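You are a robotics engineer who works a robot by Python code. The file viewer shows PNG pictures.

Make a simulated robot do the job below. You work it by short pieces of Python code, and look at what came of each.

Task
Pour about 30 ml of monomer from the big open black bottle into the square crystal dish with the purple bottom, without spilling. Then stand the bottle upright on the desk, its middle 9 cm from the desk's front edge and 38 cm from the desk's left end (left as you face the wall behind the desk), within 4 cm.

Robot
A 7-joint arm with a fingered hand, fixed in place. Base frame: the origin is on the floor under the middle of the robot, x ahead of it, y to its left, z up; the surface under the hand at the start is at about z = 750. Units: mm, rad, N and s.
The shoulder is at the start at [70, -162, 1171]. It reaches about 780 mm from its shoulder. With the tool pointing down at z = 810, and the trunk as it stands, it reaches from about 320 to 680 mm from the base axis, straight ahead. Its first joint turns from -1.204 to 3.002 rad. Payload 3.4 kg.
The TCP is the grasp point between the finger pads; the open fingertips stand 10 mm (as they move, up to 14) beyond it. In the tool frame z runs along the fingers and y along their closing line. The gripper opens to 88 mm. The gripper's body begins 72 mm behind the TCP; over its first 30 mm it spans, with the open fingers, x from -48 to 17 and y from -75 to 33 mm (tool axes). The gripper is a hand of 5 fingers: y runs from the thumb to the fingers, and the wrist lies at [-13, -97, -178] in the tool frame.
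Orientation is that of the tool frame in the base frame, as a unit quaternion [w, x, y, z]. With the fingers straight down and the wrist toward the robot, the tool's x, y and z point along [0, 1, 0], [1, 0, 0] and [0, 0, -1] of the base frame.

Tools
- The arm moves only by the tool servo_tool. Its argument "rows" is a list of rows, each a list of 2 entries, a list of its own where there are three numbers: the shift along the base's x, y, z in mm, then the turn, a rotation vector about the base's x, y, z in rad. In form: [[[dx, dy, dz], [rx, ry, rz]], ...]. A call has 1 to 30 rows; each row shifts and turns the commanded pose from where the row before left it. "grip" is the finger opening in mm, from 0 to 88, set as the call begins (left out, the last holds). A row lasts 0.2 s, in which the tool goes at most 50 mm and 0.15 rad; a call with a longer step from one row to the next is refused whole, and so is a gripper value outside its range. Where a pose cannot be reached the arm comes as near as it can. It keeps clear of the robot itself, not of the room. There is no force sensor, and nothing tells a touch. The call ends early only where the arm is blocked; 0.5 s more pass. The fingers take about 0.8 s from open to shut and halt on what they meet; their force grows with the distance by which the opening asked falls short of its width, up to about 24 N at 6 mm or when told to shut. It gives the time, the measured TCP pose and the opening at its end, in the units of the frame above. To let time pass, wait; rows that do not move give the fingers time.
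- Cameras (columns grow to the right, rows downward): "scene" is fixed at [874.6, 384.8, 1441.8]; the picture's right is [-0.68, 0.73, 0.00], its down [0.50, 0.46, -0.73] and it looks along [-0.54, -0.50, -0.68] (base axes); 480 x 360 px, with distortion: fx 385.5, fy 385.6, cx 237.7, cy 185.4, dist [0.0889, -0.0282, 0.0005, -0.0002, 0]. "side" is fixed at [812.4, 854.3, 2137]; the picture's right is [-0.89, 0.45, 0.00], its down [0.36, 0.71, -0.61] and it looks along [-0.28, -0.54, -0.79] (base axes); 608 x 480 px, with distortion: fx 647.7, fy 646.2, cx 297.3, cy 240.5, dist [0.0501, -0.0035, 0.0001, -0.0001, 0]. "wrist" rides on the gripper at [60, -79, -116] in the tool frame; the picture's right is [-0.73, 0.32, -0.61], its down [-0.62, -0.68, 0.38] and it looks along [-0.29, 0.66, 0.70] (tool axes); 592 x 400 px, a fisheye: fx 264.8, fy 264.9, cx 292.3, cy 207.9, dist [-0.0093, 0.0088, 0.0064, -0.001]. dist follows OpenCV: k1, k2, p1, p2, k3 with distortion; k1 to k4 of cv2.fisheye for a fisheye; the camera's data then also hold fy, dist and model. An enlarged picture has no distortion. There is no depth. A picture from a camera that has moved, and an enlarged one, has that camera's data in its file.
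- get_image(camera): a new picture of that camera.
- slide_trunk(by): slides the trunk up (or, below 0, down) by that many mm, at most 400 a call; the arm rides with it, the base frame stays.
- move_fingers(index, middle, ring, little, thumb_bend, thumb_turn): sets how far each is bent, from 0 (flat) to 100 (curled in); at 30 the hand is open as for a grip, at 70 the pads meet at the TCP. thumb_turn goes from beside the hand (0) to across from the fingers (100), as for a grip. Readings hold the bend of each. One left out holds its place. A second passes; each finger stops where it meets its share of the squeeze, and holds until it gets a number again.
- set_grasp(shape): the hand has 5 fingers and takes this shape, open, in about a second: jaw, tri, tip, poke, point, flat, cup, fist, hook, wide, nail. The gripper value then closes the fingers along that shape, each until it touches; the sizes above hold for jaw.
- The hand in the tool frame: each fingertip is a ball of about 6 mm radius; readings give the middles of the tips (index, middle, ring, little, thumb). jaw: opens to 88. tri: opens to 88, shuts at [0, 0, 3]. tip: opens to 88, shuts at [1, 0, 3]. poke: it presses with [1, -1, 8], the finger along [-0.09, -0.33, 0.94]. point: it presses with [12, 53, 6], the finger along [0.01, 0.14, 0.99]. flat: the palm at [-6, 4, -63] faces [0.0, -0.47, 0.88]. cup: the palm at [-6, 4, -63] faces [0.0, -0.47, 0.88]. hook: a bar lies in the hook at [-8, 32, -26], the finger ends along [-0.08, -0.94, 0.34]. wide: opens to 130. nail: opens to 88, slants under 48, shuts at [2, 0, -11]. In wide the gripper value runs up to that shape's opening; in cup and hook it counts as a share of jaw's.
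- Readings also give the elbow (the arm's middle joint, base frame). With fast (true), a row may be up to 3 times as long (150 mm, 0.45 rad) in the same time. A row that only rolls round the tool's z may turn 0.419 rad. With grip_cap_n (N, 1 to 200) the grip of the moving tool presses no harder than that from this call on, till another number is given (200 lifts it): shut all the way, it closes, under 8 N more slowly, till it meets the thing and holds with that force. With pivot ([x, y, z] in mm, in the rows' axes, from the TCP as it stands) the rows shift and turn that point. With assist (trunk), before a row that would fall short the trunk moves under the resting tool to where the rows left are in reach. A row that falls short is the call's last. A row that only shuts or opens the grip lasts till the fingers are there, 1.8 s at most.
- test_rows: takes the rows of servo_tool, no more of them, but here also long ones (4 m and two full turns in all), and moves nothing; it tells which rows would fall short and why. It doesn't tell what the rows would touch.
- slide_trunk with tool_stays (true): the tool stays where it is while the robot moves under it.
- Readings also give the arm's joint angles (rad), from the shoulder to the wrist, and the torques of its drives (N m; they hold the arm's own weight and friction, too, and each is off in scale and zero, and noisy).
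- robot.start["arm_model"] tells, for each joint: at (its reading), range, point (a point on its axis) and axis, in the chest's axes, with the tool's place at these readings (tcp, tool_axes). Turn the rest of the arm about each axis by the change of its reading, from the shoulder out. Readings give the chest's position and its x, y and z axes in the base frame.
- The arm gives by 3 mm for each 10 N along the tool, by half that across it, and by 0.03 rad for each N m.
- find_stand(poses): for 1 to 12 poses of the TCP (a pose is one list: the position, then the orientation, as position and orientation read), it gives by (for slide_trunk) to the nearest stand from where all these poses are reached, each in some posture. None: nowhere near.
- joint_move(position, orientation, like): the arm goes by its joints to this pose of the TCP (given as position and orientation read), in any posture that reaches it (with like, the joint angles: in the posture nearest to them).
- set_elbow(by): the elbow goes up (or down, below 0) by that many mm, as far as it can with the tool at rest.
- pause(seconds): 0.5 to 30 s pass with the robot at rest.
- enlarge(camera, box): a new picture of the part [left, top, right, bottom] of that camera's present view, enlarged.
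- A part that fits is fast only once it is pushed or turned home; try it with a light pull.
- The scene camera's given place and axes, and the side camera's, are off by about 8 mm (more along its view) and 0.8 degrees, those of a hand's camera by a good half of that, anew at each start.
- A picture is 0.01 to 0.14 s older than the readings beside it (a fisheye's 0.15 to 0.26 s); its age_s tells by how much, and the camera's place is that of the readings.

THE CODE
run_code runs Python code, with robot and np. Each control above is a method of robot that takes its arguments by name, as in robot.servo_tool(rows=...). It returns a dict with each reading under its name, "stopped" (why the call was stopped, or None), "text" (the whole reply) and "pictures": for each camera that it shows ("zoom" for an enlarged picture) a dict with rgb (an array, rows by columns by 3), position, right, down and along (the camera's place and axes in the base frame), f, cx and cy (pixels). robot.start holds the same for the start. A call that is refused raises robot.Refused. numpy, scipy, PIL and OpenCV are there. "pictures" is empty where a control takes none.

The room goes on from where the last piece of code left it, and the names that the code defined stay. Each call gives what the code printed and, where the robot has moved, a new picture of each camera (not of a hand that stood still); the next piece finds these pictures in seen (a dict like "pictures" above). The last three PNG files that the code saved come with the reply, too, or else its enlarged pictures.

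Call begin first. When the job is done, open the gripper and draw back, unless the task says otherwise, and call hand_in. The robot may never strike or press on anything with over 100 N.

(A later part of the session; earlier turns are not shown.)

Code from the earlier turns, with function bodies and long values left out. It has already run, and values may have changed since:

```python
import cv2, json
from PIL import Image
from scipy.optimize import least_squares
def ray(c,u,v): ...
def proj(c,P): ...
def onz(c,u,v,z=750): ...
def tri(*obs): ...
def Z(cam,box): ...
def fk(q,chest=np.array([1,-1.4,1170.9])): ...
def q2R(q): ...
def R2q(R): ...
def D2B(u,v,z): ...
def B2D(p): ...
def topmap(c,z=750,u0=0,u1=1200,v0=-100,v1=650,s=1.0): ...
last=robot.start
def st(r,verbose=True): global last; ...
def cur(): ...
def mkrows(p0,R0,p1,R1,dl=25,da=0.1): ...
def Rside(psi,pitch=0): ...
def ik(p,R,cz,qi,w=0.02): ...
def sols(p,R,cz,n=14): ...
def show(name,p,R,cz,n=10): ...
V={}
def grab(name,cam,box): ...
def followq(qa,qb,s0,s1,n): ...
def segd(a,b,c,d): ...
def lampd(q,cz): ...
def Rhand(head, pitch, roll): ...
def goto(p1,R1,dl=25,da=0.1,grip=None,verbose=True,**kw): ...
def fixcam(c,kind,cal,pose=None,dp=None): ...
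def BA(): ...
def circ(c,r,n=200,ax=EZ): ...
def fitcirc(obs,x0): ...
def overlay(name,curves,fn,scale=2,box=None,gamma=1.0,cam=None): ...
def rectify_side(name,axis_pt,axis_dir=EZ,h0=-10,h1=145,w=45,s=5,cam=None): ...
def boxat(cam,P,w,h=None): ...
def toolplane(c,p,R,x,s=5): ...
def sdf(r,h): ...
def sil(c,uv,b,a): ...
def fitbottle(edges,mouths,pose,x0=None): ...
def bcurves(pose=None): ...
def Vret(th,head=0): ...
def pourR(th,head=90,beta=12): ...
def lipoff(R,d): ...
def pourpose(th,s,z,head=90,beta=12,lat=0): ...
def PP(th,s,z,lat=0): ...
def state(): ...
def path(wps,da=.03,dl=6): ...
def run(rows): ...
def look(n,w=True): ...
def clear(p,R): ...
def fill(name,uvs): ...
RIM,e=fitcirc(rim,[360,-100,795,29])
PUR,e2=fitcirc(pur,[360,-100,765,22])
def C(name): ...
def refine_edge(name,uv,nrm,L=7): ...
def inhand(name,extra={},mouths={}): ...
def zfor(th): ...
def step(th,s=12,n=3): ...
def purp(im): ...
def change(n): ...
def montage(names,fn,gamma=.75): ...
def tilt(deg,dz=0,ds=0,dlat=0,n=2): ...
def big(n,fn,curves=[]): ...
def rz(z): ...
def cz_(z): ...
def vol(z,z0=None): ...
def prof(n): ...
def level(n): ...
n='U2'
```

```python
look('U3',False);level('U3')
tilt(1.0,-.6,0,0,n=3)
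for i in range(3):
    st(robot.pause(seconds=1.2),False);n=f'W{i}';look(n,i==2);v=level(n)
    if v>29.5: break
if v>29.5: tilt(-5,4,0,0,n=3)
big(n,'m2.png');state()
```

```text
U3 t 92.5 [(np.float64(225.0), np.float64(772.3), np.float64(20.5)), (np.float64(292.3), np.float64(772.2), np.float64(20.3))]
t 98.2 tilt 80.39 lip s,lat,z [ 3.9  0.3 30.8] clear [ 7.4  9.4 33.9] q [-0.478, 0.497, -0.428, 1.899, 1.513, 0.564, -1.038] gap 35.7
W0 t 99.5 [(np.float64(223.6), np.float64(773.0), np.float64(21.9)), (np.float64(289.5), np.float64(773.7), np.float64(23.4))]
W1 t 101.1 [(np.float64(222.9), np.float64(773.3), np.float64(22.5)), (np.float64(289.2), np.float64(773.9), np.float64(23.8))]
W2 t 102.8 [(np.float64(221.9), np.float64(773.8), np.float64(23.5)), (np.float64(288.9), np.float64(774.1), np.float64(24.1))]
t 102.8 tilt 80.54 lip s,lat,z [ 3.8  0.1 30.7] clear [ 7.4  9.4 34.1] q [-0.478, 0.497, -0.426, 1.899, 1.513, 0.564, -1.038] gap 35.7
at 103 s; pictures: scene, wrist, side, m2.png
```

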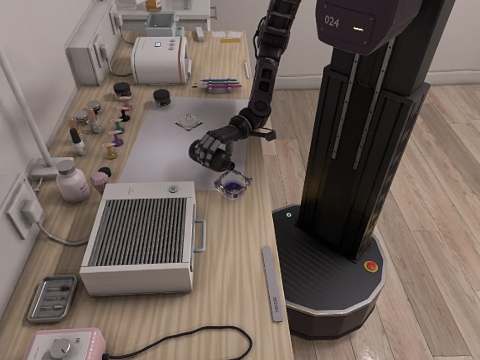

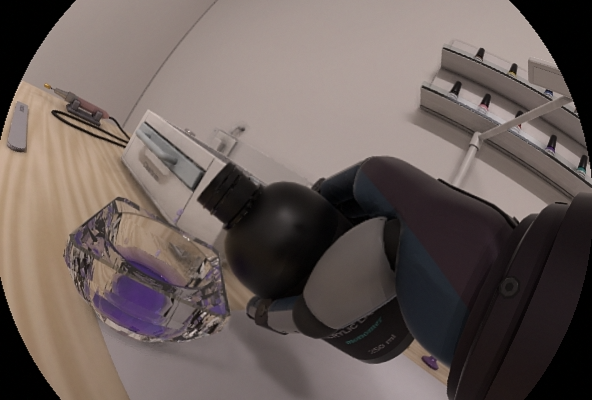

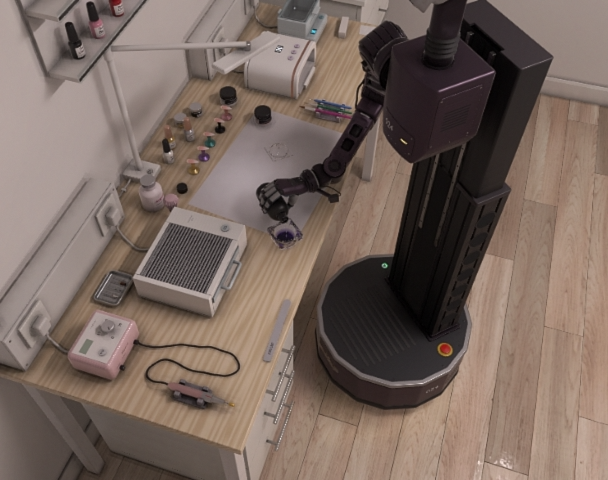

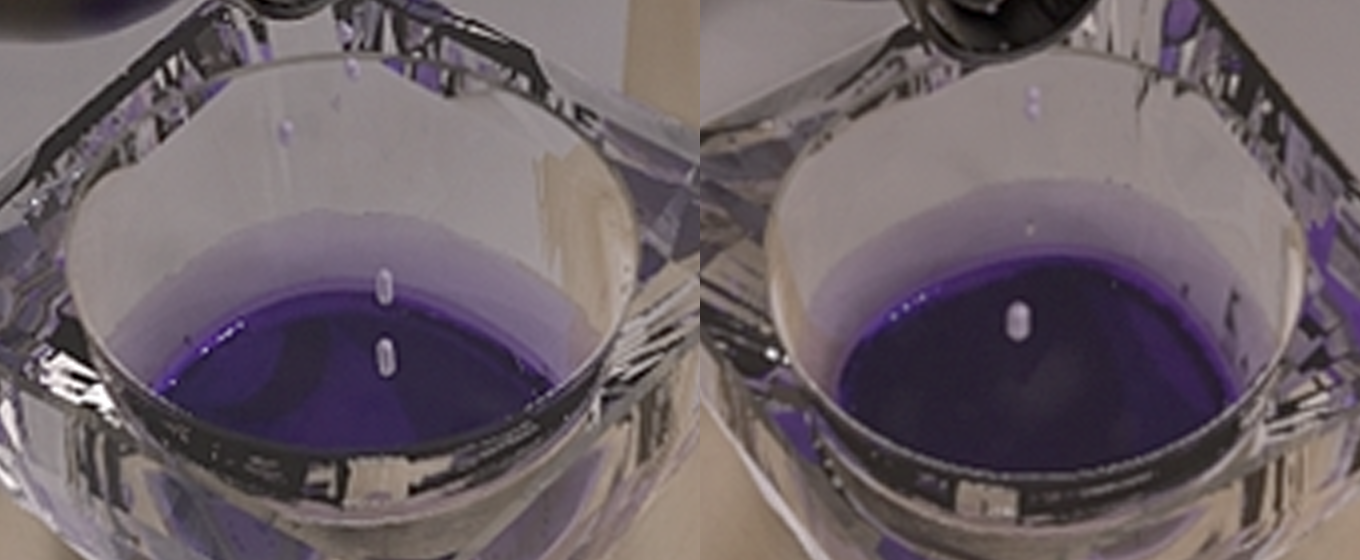

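```python
tilt(-3.5,4,0,0,n=3)
st(robot.pause(seconds=3),False);n='X0';look(n);level(n);big(n,'m0.png')
grab('X0w2','wrist',[85,190,235,320]);overlay('X0w2',[],'m1.png',2,gamma=.8)
grab('X0s2','scene',[180,130,290,212]);overlay('X0s2',[],'m2.png',2,gamma=.8);
```

```text
t 108.0 tilt 76.92 lip s,lat,z [ 4.1 -0.4 34.1] clear [ 8.2  7.9 29.6] q [-0.475, 0.508, -0.431, 1.894, 1.501, 0.564, -0.953] gap 35.7
X0 t 111.1 [(np.float64(222.6), np.float64(773.4), np.float64(22.8)), (np.float64(289.9), np.float64(773.5), np.float64(23.0))]
at 111 s; pictures: scene, wrist, side, m0.png, m1.png, m2.png
```

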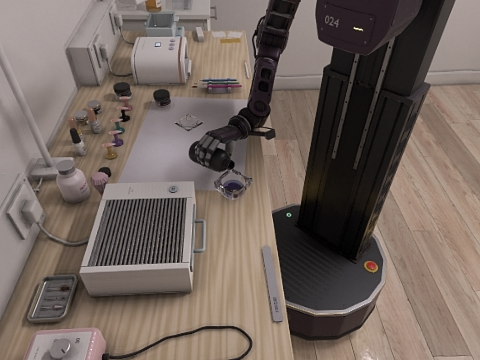

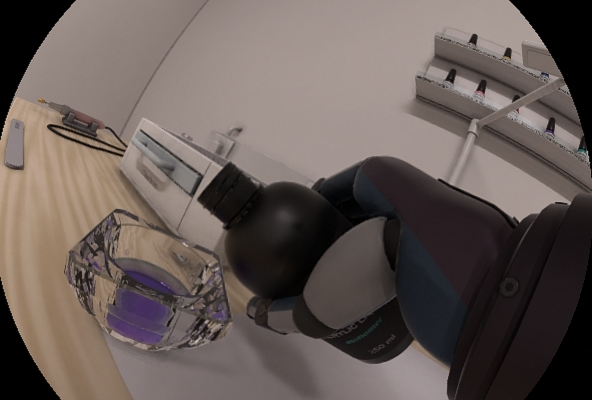

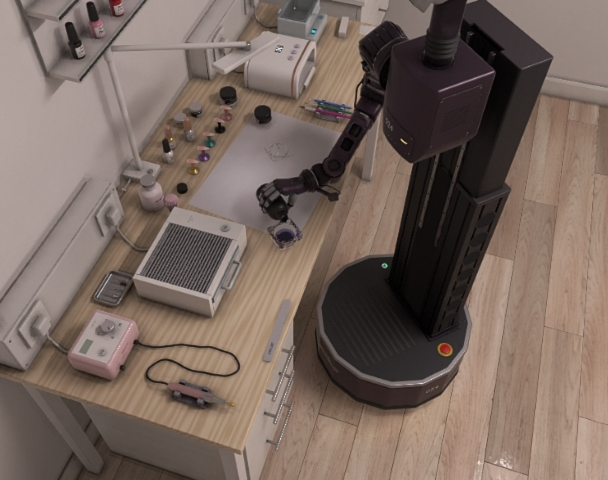

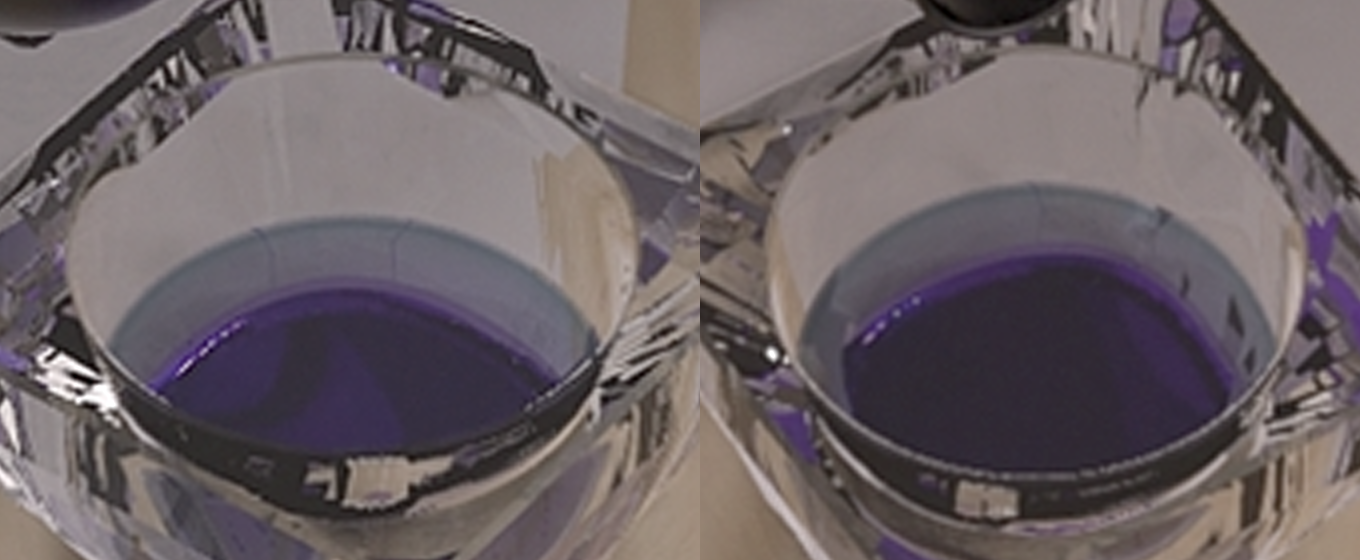

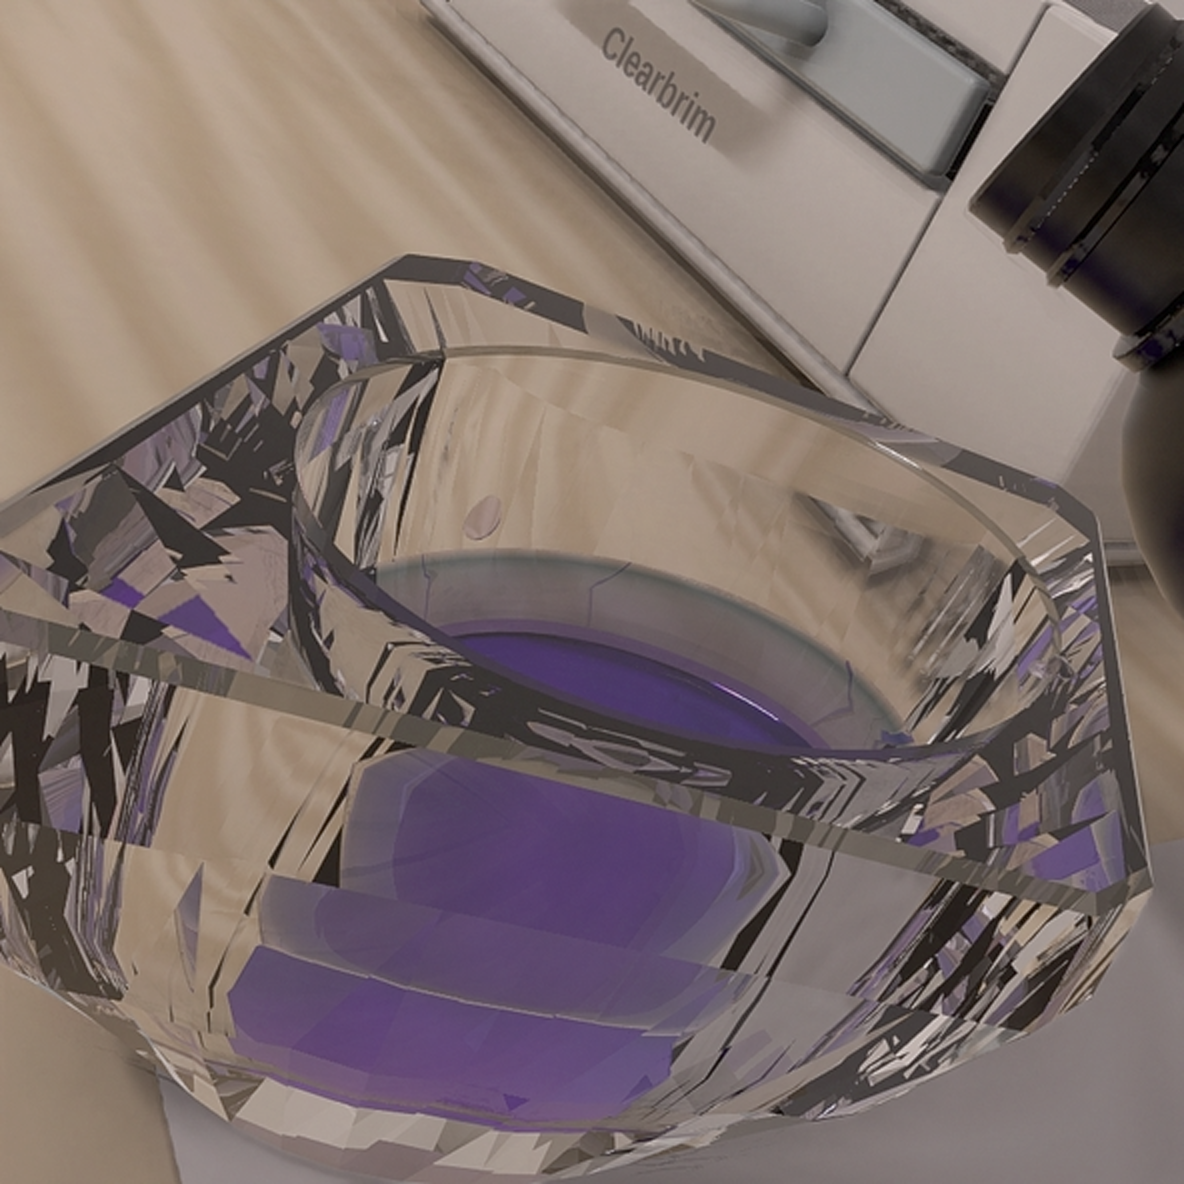

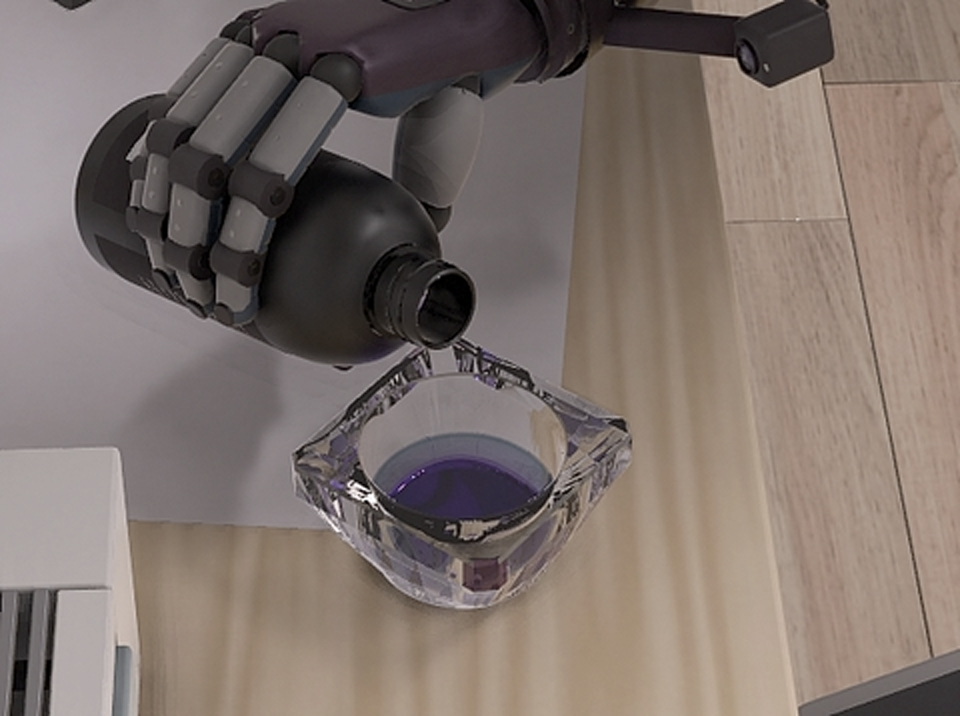

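```python
def pdist(c,curve,uvs):
    px=proj(c,curve);out=[]
    cen=px.mean(0)
    for uv in uvs:
        a=px[:-1];b=px[1:];t=np.clip(((uv-a)*(b-a)).sum(1)/((b-a)**2).sum(1),0,1);q=a+t[:,None]*(b-a);d=np.linalg.norm(q-uv,axis=1);i=d.argmin()
        out.append(d[i]*np.sign(np.linalg.norm(uv-cen)-np.linalg.norm(q[i]-cen)))
    return np.array(out)
def shifted(c,d): c=dict(c);c['position']=c['position']+d;return c
wr=np.array([(440,352),(600,358),(750,398),(880,445),(1000,543),(1060,640),(297,460),(330,390),(350,570),(450,640),(600,705),(800,748),(950,740),(1040,690)])/2
wl=np.array([(380,568),(430,553),(520,550),(630,562),(750,602),(850,662),(910,725)])/2
sl=np.array([(110,345),(160,275),(255,227),(340,217),(412,220),(500,255),(592,330)])/4+[170,170]-.375
dl=(np.array([(803,340),(840,268),(900,222),(1030,183),(1100,190),(1165,208),(1240,275),(1275,345)])-[700,0])/4+[235,245]-.375
sr=np.array([(66,255),(640,255),(350,55),(350,455),(150,112),(545,105),(130,385),(580,385)])/4+[170,170]-.375
dr=(np.array([(766,260),(1308,260),(1035,47),(1035,476),(850,108),(1225,108),(830,400),(1250,395)])-[700,0])/4+[235,245]-.375
RR=30.1
cams={}
for n,pts in (('X0w2',wr),('X0s',sr),('X0d',dr)):
    s=least_squares(lambda d:np.r_[pdist(shifted(C(n),d),circ(RIM[:3],RR,300),pts),d*(.05 if n=='X0w2' else .3)],np.zeros(3));cams[n]=shifted(C(n),s.x);print(n,s.x,s.fun.round(1))
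def fitlevel(d):
    s=least_squares(lambda x:np.concatenate([pdist(cams[n],circ([*RIM[:2],x[0]],x[1],300),pts)*w for n,(pts,w) in d.items()]),[773,26]);print(list(d),s.x,s.fun.round(1));return s.x
fitlevel({'X0w2':(wl,.5)});fitlevel({'X0s':(sl,1)});fitlevel({'X0d':(dl,1)})
LV=fitlevel({'X0w2':(wl,.5),'X0s':(sl,1),'X0d':(dl,1)})
cs=[circ(RIM[:3],RR,80),circ([*RIM[:2],LV[0]],LV[1],80)]
overlay('X0w2',cs,'m1.png',2,[100,130,592,450],gamma=.8,cam=cams['X0w2'])
a=overlay('X0s',cs,None,4,[170,170,345,310],gamma=.75,cam=cams['X0s']);b=overlay('X0d',cs,None,4,[235,245,400,385],gamma=.75,cam=cams['X0d']);Image.fromarray(np.hstack([a,b])).save('m2.png')
```

```text
X0w2 [-1.027  0.461  0.671] [-0.1 -1.9 -3.8  0.6 -2.8  3.2  0.2  1.5  1.8 -1.  -2.5 -1.9 -0.5  1.2 -0.1  0.   0. ]
X0s [-1.463 -0.885 -1.701] [-0.5 -0.7  1.   0.6  0.8  0.7  0.8  1.3 -0.4 -0.3 -0.5]
X0d [0.286 0.953 0.612] [-0.4 -0.6  0.  -0.2 -0.4 -0.5 -0.5 -0.2  0.1  0.3  0.2]
['X0w2'] [770.716  27.466] [-1.3 -0.  -0.4  0.  -0.1  0.3  1.4]
['X0s'] [771.882  26.735] [-0.2  0.7  0.7 -0.1  0.2 -1.5  0.2]
['X0d'] [771.534  26.527] [ 0.1  0.  -0.7  0.2 -0.1  0.9 -0.6  0.2]
['X0w2', 'X0s', 'X0d'] [771.375  26.763] [-1.2 -0.2 -0.8 -0.5 -0.7 -0.1  1.5  0.1  1.3  1.5  0.7  1.  -0.8  0.6 -0.4 -0.3 -0.9 -0.  -0.3  0.7 -1.  -0.3]
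at 111 s; pictures: m1.png, m2.png
```

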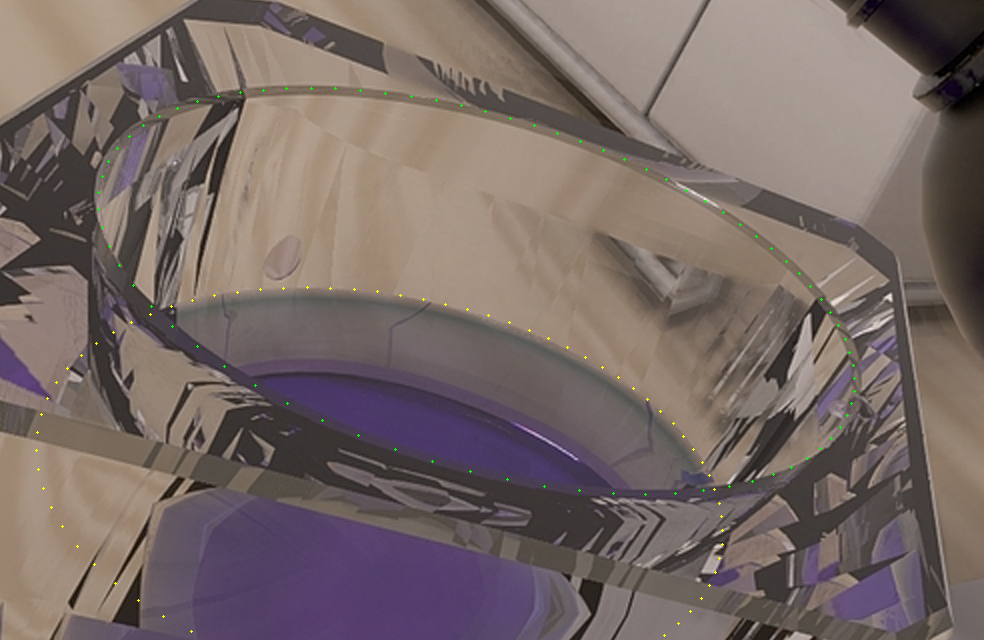

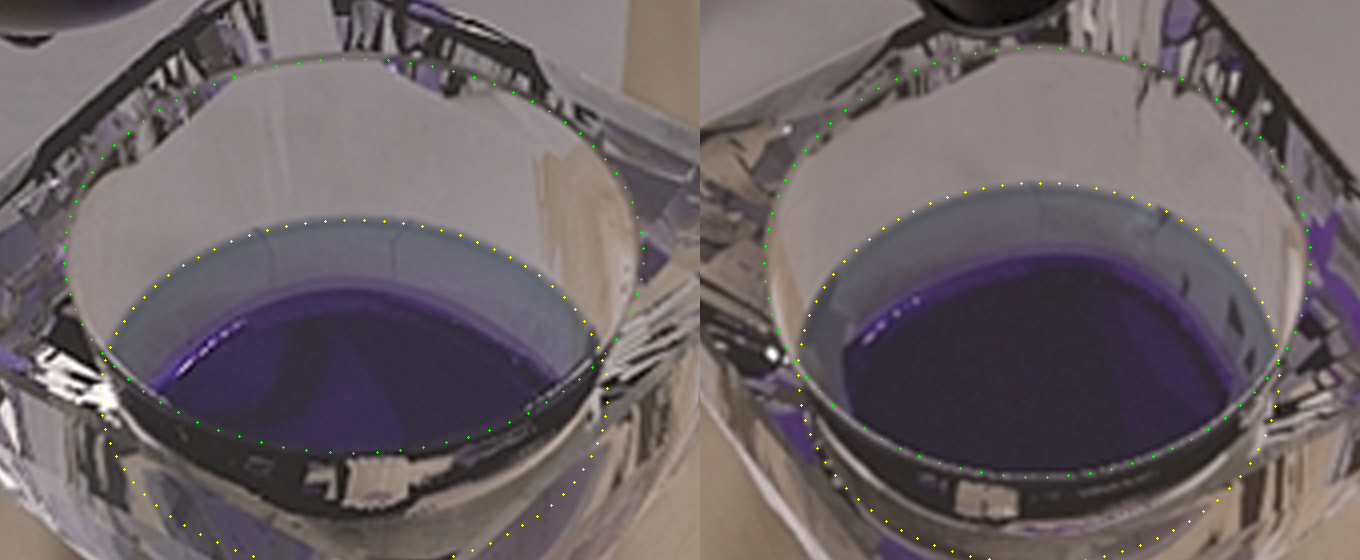

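```python
sift=cv2.SIFT_create(contrastThreshold=0.01)
def relrot(a,b):
    ga,gb=[cv2.cvtColor(V[n][1]['rgb'],cv2.COLOR_RGB2GRAY) for n in (a,b)]
    mk=np.zeros_like(ga);mk[:150,150:430]=255
    ka,da=sift.detectAndCompute(ga,mk);kb,db=sift.detectAndCompute(gb,mk)
    ms=[m for m,n2 in cv2.BFMatcher().knnMatch(da,db,k=2) if m.distance<.7*n2.distance]
    A=np.float32([ka[m.queryIdx].pt for m in ms]);B=np.float32([kb[m.trainIdx].pt for m in ms])
    M,inl=cv2.estimateAffinePartial2D(A,B,ransacReprojThreshold=1.5);return np.degrees(np.arctan2(M[1,0],M[0,0])).round(2),int(inl.sum())
for a,b in (('Q2w','R1w'),('R1w','S2w'),('S2w','T0w'),('T0w','U2w'),('U2w','W2w')): print(a,b,relrot(a,b))
overlay('Mw',[],'m0.png',3,[0,340,380,592],gamma=.8);overlay('Nw',[],'m1.png',4,[135,160,435,340],gamma=.8);overlay('L3',[],'m2.png',4,[110,300,360,530],gamma=.8);
```

```text
Q2w R1w (np.float64(0.99), 35)
R1w S2w (np.float64(1.18), 29)
S2w T0w (np.float64(0.14), 32)
T0w U2w (np.float64(1.56), 40)
U2w W2w (np.float64(0.94), 38)
at 111 s; pictures: m0.png, m1.png, m2.png
```

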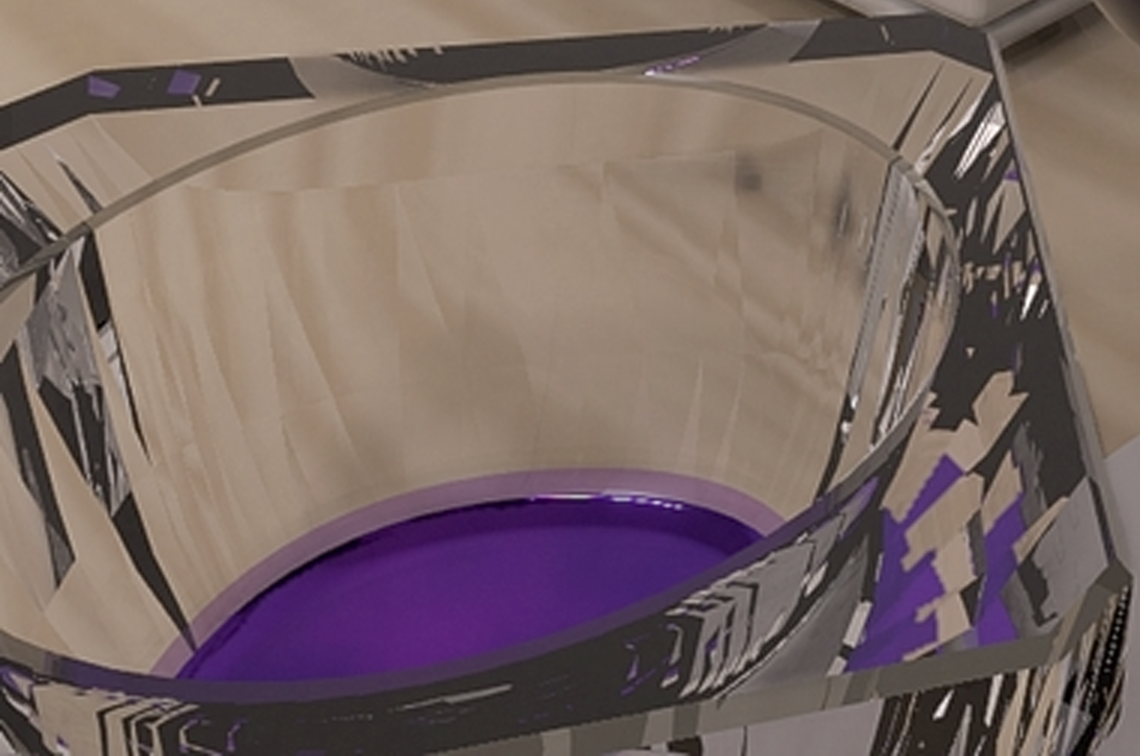

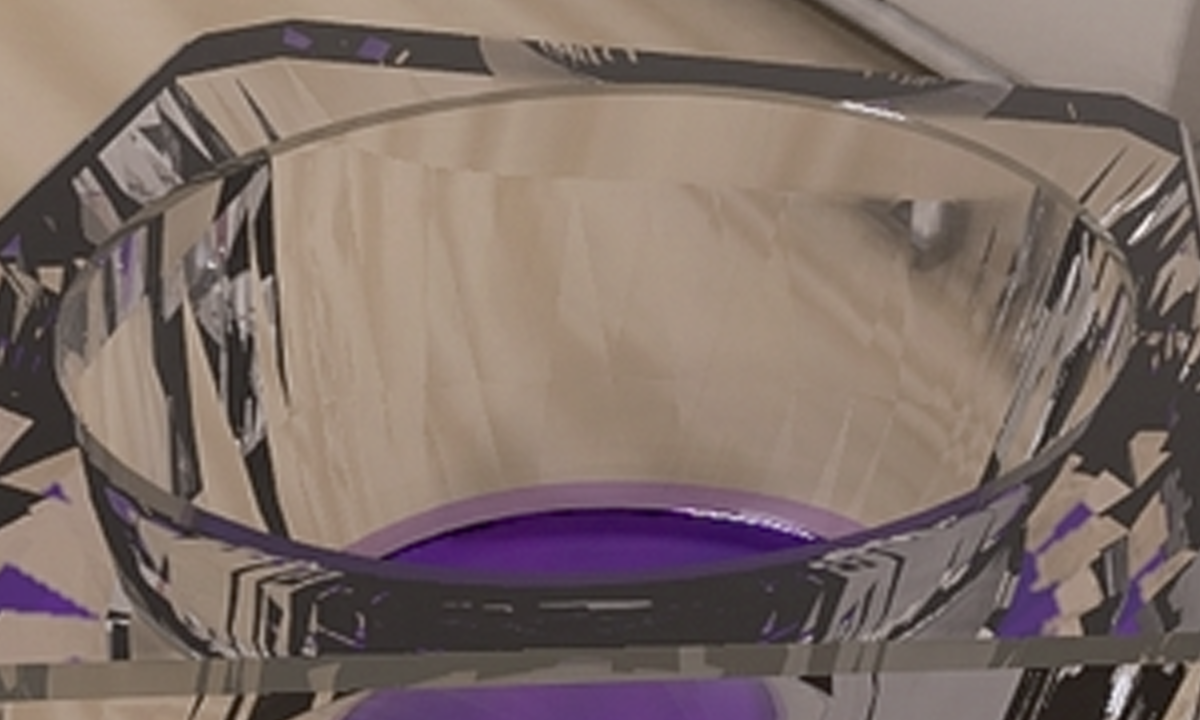

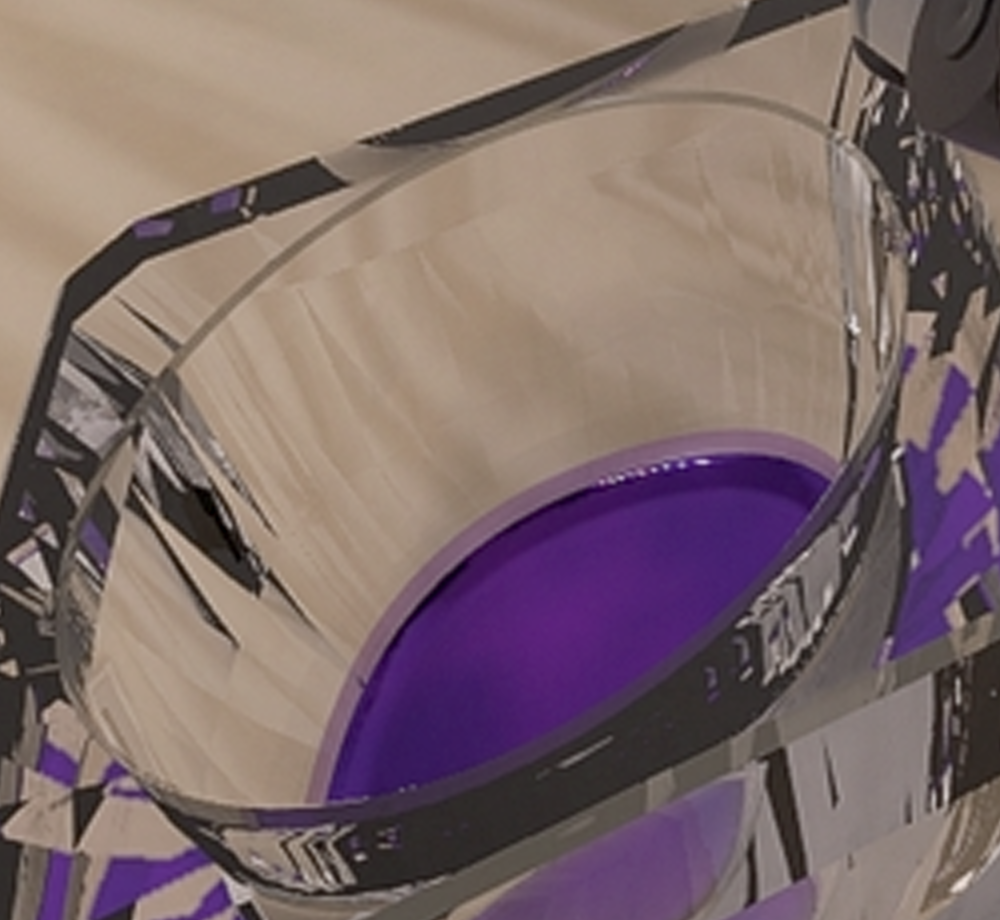

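```python
def cv(l,s,o): return (np.array(l,float)+.5)/s-.5+np.array(o)
PK={'Mw':(3,(0,340),[(100,220),(300,122),(600,75),(800,105),(900,165),(955,270),(600,615),(250,680),(800,520)],[(250,565),(400,495),(600,467),(700,480),(775,515),(160,660)],[(280,575),(400,522),(600,493),(720,512),(190,655)]),
'Nw':(4,(135,160),[(58,340),(150,205),(300,145),(620,88),(900,120),(1080,210),(1135,310),(600,575),(200,507),(1000,480)],[(360,540),(480,497),(620,480),(750,493),(860,525)],[(400,548),(500,517),(620,506),(750,518),(825,538)]),
'L3':(4,(110,300),[(60,600),(160,380),(350,212),(680,95),(840,135),(905,280),(330,805),(600,690),(800,530)],[(310,790),(370,635),(500,505),(720,430),(835,462)],[(330,790),(400,625),(520,520),(720,453),(825,480)]),
'D1':(2,(0,0),[(735,368),(945,580),(275,900),(465,1106),(540,440),(330,690),(800,912),(880,412)],[(735,482),(892,630),(409,860),(575,999),(560,565),(470,690),(800,862)],[(735,492),(884,630),(421,860),(575,990),(570,570),(480,695),(797,852)])}
dt={};dk={}
for n,(s_,o,r_,b_,k_) in PK.items():
    s=least_squares(lambda d:np.r_[pdist(shifted(C(n),d),circ(RIM[:3],RR,300),cv(r_,s_,o)),d*.05],np.zeros(3));cams[n]=shifted(C(n),s.x);print(n,s.x,s.fun.round(1))
    dt[n]=(cv(b_,s_,o),1 if n!='D1' else .4);dk[n]=(cv(k_,s_,o),1 if n!='D1' else .4)
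fitlevel(dt);fitlevel(dk)
cams['Q2s']=cams['X0s'];cams['Q2d']=cams['X0d']
fitlevel({'Q2s':(cv([(165,393),(240,325),(345,299),(450,320),(555,380)],4,(170,170)),1),'Q2d':(cv([(832-700,405),(900-700,310),(1050-700,259),(1150-700,290),(1240-700,385)],4,(235,245)),1)})
fitlevel({'Q2s':(cv([(178,403),(245,340),(345,317),(450,338),(545,392)],4,(170,170)),1),'Q2d':(cv([(842-700,410),(905-700,322),(1050-700,274),(1145-700,303),(1232-700,398)],4,(235,245)),1)});
```

```text
Mw [-1.129  1.373  2.733] [-0.6  0.2 -0.4  0.5  0.1  0.2 -1.9  1.2  0.4 -0.1  0.1  0.1]
Nw [-0.844 -0.568  0.87 ] [ 1.8  0.5 -3.1 -1.7 -0.4  0.8  1.6 -1.7 -0.3 -1.  -0.  -0.   0. ]
L3 [-2.208  1.965  5.532] [ 0.7 -2.  -2.3  0.9  2.5 -0.4  2.9 -3.  -1.3 -0.1  0.1  0.3]
D1 [ 0.154 -0.686  0.408] [-0.2  0.9  0.8  1.8 -0.3 -2.2 -3.7  1.4  0.  -0.   0. ]
['Mw', 'Nw', 'L3', 'D1'] [759.471  23.759] [ 1.9  0.  -1.5  0.3  2.3 -2.5 -0.5 -0.  -0.5 -0.8  1.8 -6.8 -2.4 -0.4  2.4  5.  -0.7  0.2  3.  -0.3  0.1 -0.9 -0.3]
['Mw', 'Nw', 'L3', 'D1'] [757.718  22.957] [ 1.5 -0.4 -1.7  1.6 -0.8 -0.   0.2 -0.7 -0.4  1.3 -6.8 -1.4 -0.8  2.3  4.9 -0.8 -0.1  3.  -0.1 -0.2 -1.2 -0.9]
['Q2s', 'Q2d'] [762.499  22.943] [-1.8  0.3  1.3 -0.1  2.6  0.6 -1.7 -0.1 -1.4  0.2]
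['Q2s', 'Q2d'] [760.941  21.953] [-2.2  0.5  1.  -0.2  2.5  0.5 -1.2 -0.  -1.1  0.2]
at 111 s; pictures: none, as the robot has not moved
```

```python
def sq(z,r0,a,ph=np.radians(51),n=300):
    t=np.linspace(0,2*np.pi,n);r=r0+a*np.cos(4*(t-ph));return np.stack([RIM[0]+r*np.cos(t),RIM[1]+r*np.sin(t),np.full(n,z)],1)
def fitsq(d):
    s=least_squares(lambda x:np.concatenate([pdist(cams[n],sq(*x),pts)*w for n,(pts,w) in d.items()]),[761,23,.5]);print(list(d),s.x,s.fun.round(1));return s.x
dt.update({'Q2s':(cv([(165,393),(240,325),(345,299),(450,320),(555,380)],4,(170,170)),2),'Q2d':(cv([(832-700,405),(900-700,310),(1050-700,259),(1150-700,290),(1240-700,385)],4,(235,245)),2)})
dk.update({'Q2s':(cv([(178,403),(245,340),(345,317),(450,338),(545,392)],4,(170,170)),2),'Q2d':(cv([(842-700,410),(905-700,322),(1050-700,274),(1145-700,303),(1232-700,398)],4,(235,245)),2)})
fitsq(dt);fitsq(dk);fitsq({'X0w2':(wl,1),'X0s':(sl,2),'X0d':(dl,2)})
a=overlay('R1s',[],None,5,[190,230,330,300],gamma=.6);b=overlay('R1d',[],None,5,[255,300,395,370],gamma=.6)
c=overlay('S0s',[],None,5,[190,230,330,300],gamma=.6);d=overlay('S0d',[],None,5,[255,300,395,370],gamma=.6)
Image.fromarray(np.vstack([np.hstack([a,b]),np.hstack([c,d])])).save('m0.png')
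```

```text
['Mw', 'Nw', 'L3', 'D1', 'Q2s', 'Q2d'] [760.107  23.722   0.459] [-1.4 -1.9 -3.  -3.  -0.7 -4.  -3.  -2.  -1.3 -2.2 -0.9 -6.4 -4.5 -1.4  0.4  3.7 -0.4 -0.1  1.9  0.7 -0.4 -0.3 -0.3 -0.1  5.5  6.8  5.9  7.2 -2.9
  0.3  2.3 -0.2  0.1]
['Mw', 'Nw', 'L3', 'D1', 'Q2s', 'Q2d'] [758.427  22.871   0.422] [-1.7 -2.4 -3.4 -1.9 -3.  -2.5 -1.6 -1.6 -2.1 -1.3 -6.7 -3.6 -1.7  0.4  3.5 -0.4 -0.3  2.1  1.  -0.6 -0.6 -0.8 -1.   5.7  6.2  5.6  6.9 -3.3  0.9
  2.5  0.1 -0.8]
['X0w2', 'X0s', 'X0d'] [771.361  26.757   0.118] [-2.5 -0.7 -1.8 -0.8 -1.2 -0.4  3.   0.3  3.1  2.9  1.1  2.1 -1.1  0.8 -1.2 -0.7 -1.4 -0.2 -0.9  1.3 -1.4 -0.6]
at 111 s; pictures: m0.png
```

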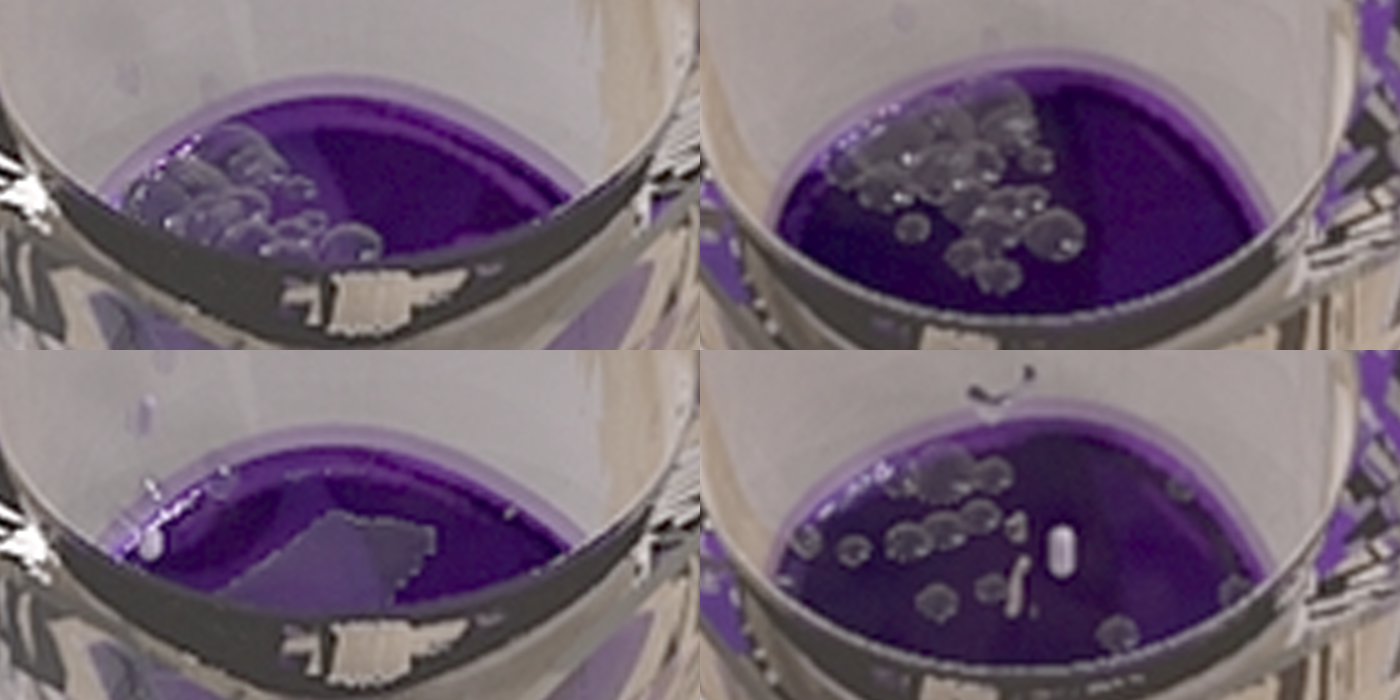

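```python
tilt(3.5,-3.5,0,0,n=6)
st(robot.pause(seconds=1),False);look('Y0',False);v=level('Y0')
for i in range(1,5):
    if v>=28.0: break
    tilt(.4,-.2,0,0,n=2)
    st(robot.pause(seconds=1.5),False);n=f'Y{i}';look(n,False);v=level(n)
big(n,'m0.png')
tilt(-4.5,4.5,0,0,n=3)
st(robot.pause(seconds=3),False);n='Y9';look(n);level(n);big(n,'m1.png');overlay(n+'w',[],'m2.png',2,[50,100,560,520],gamma=.8);
```

```text
t 112.7 tilt 80.65 lip s,lat,z [ 4.  -0.5 33.1] clear [ 9.9 10.3 36.7] q [-0.482, 0.494, -0.419, 1.906, 1.525, 0.555, -1.054] gap 35.7
Y0 t 113.9 [(np.float64(217.9), np.float64(775.7), np.float64(27.5)), (np.float64(284.9), np.float64(776.2), np.float64(28.8))]
Traceback (most recent call last):
  File "code54", line 7, in <module>
    big(n,'m0.png')
    ~~~^^^^^^^^^^^^
  File "code45", line 3, in big
    a=overlay(n+'s',curves,None,4,[170,170,345,310],gamma=.75);b=overlay(n+'d',curves,None,4,[235,245,400,385],gamma=.75)
  File "code20", line 16, in overlay
    c=cam or C(name);im=c['rgb']
             ~^^^^^^
  File "code40", line 8, in C
    k,c,pose=V[name]
             ~^^^^^^
KeyError: 'D1s'
at 114 s; pictures: scene, wrist, side, 201_zoom.png, 202_zoom.png
```

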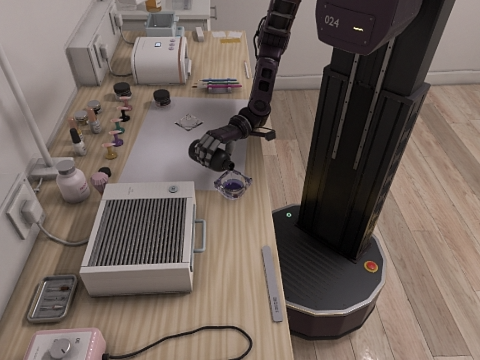

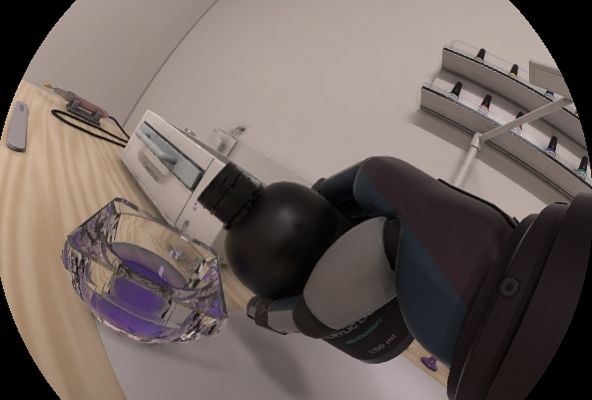

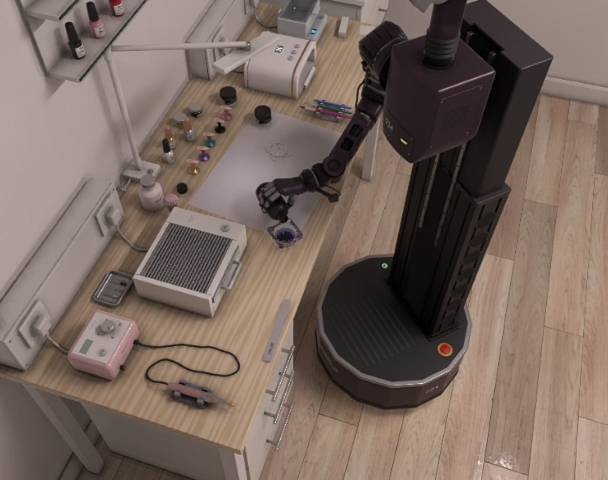

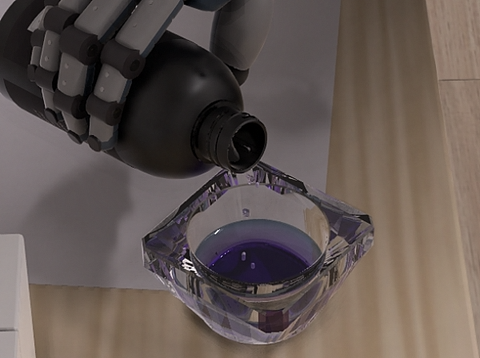

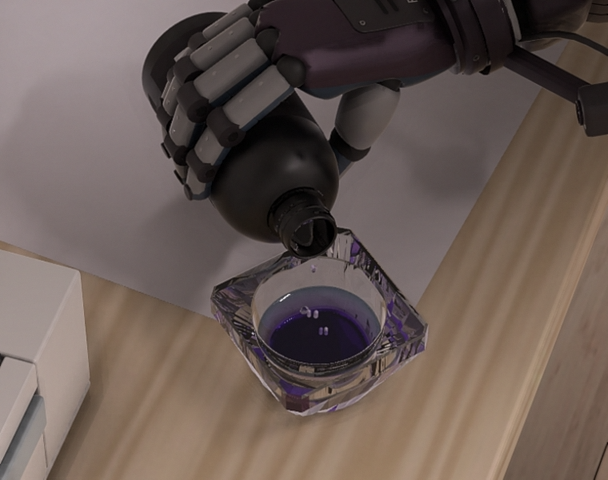

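```python
tilt(-5,4.5,0,0,n=3)
st(robot.pause(seconds=3),False);n='Y9';look(n);level(n);big('Y0','m0.png');big(n,'m1.png')
grab('Y9w2','wrist',[85,190,235,320]);overlay('Y9w2',[],'m2.png',2,gamma=.8);
```

```text
t 119.0 tilt 75.64 lip s,lat,z [ 4.9  0.7 36.7] clear [ 9.9  8.3 29.4] q [-0.475, 0.51, -0.431, 1.89, 1.491, 0.562, -0.92] gap 35.7
Y9 t 122.1 [(np.float64(218.0), np.float64(775.7), np.float64(27.5)), (np.float64(285.9), np.float64(775.7), np.float64(27.7))]
at 122 s; pictures: scene, wrist, side, m0.png, m1.png, m2.png
```

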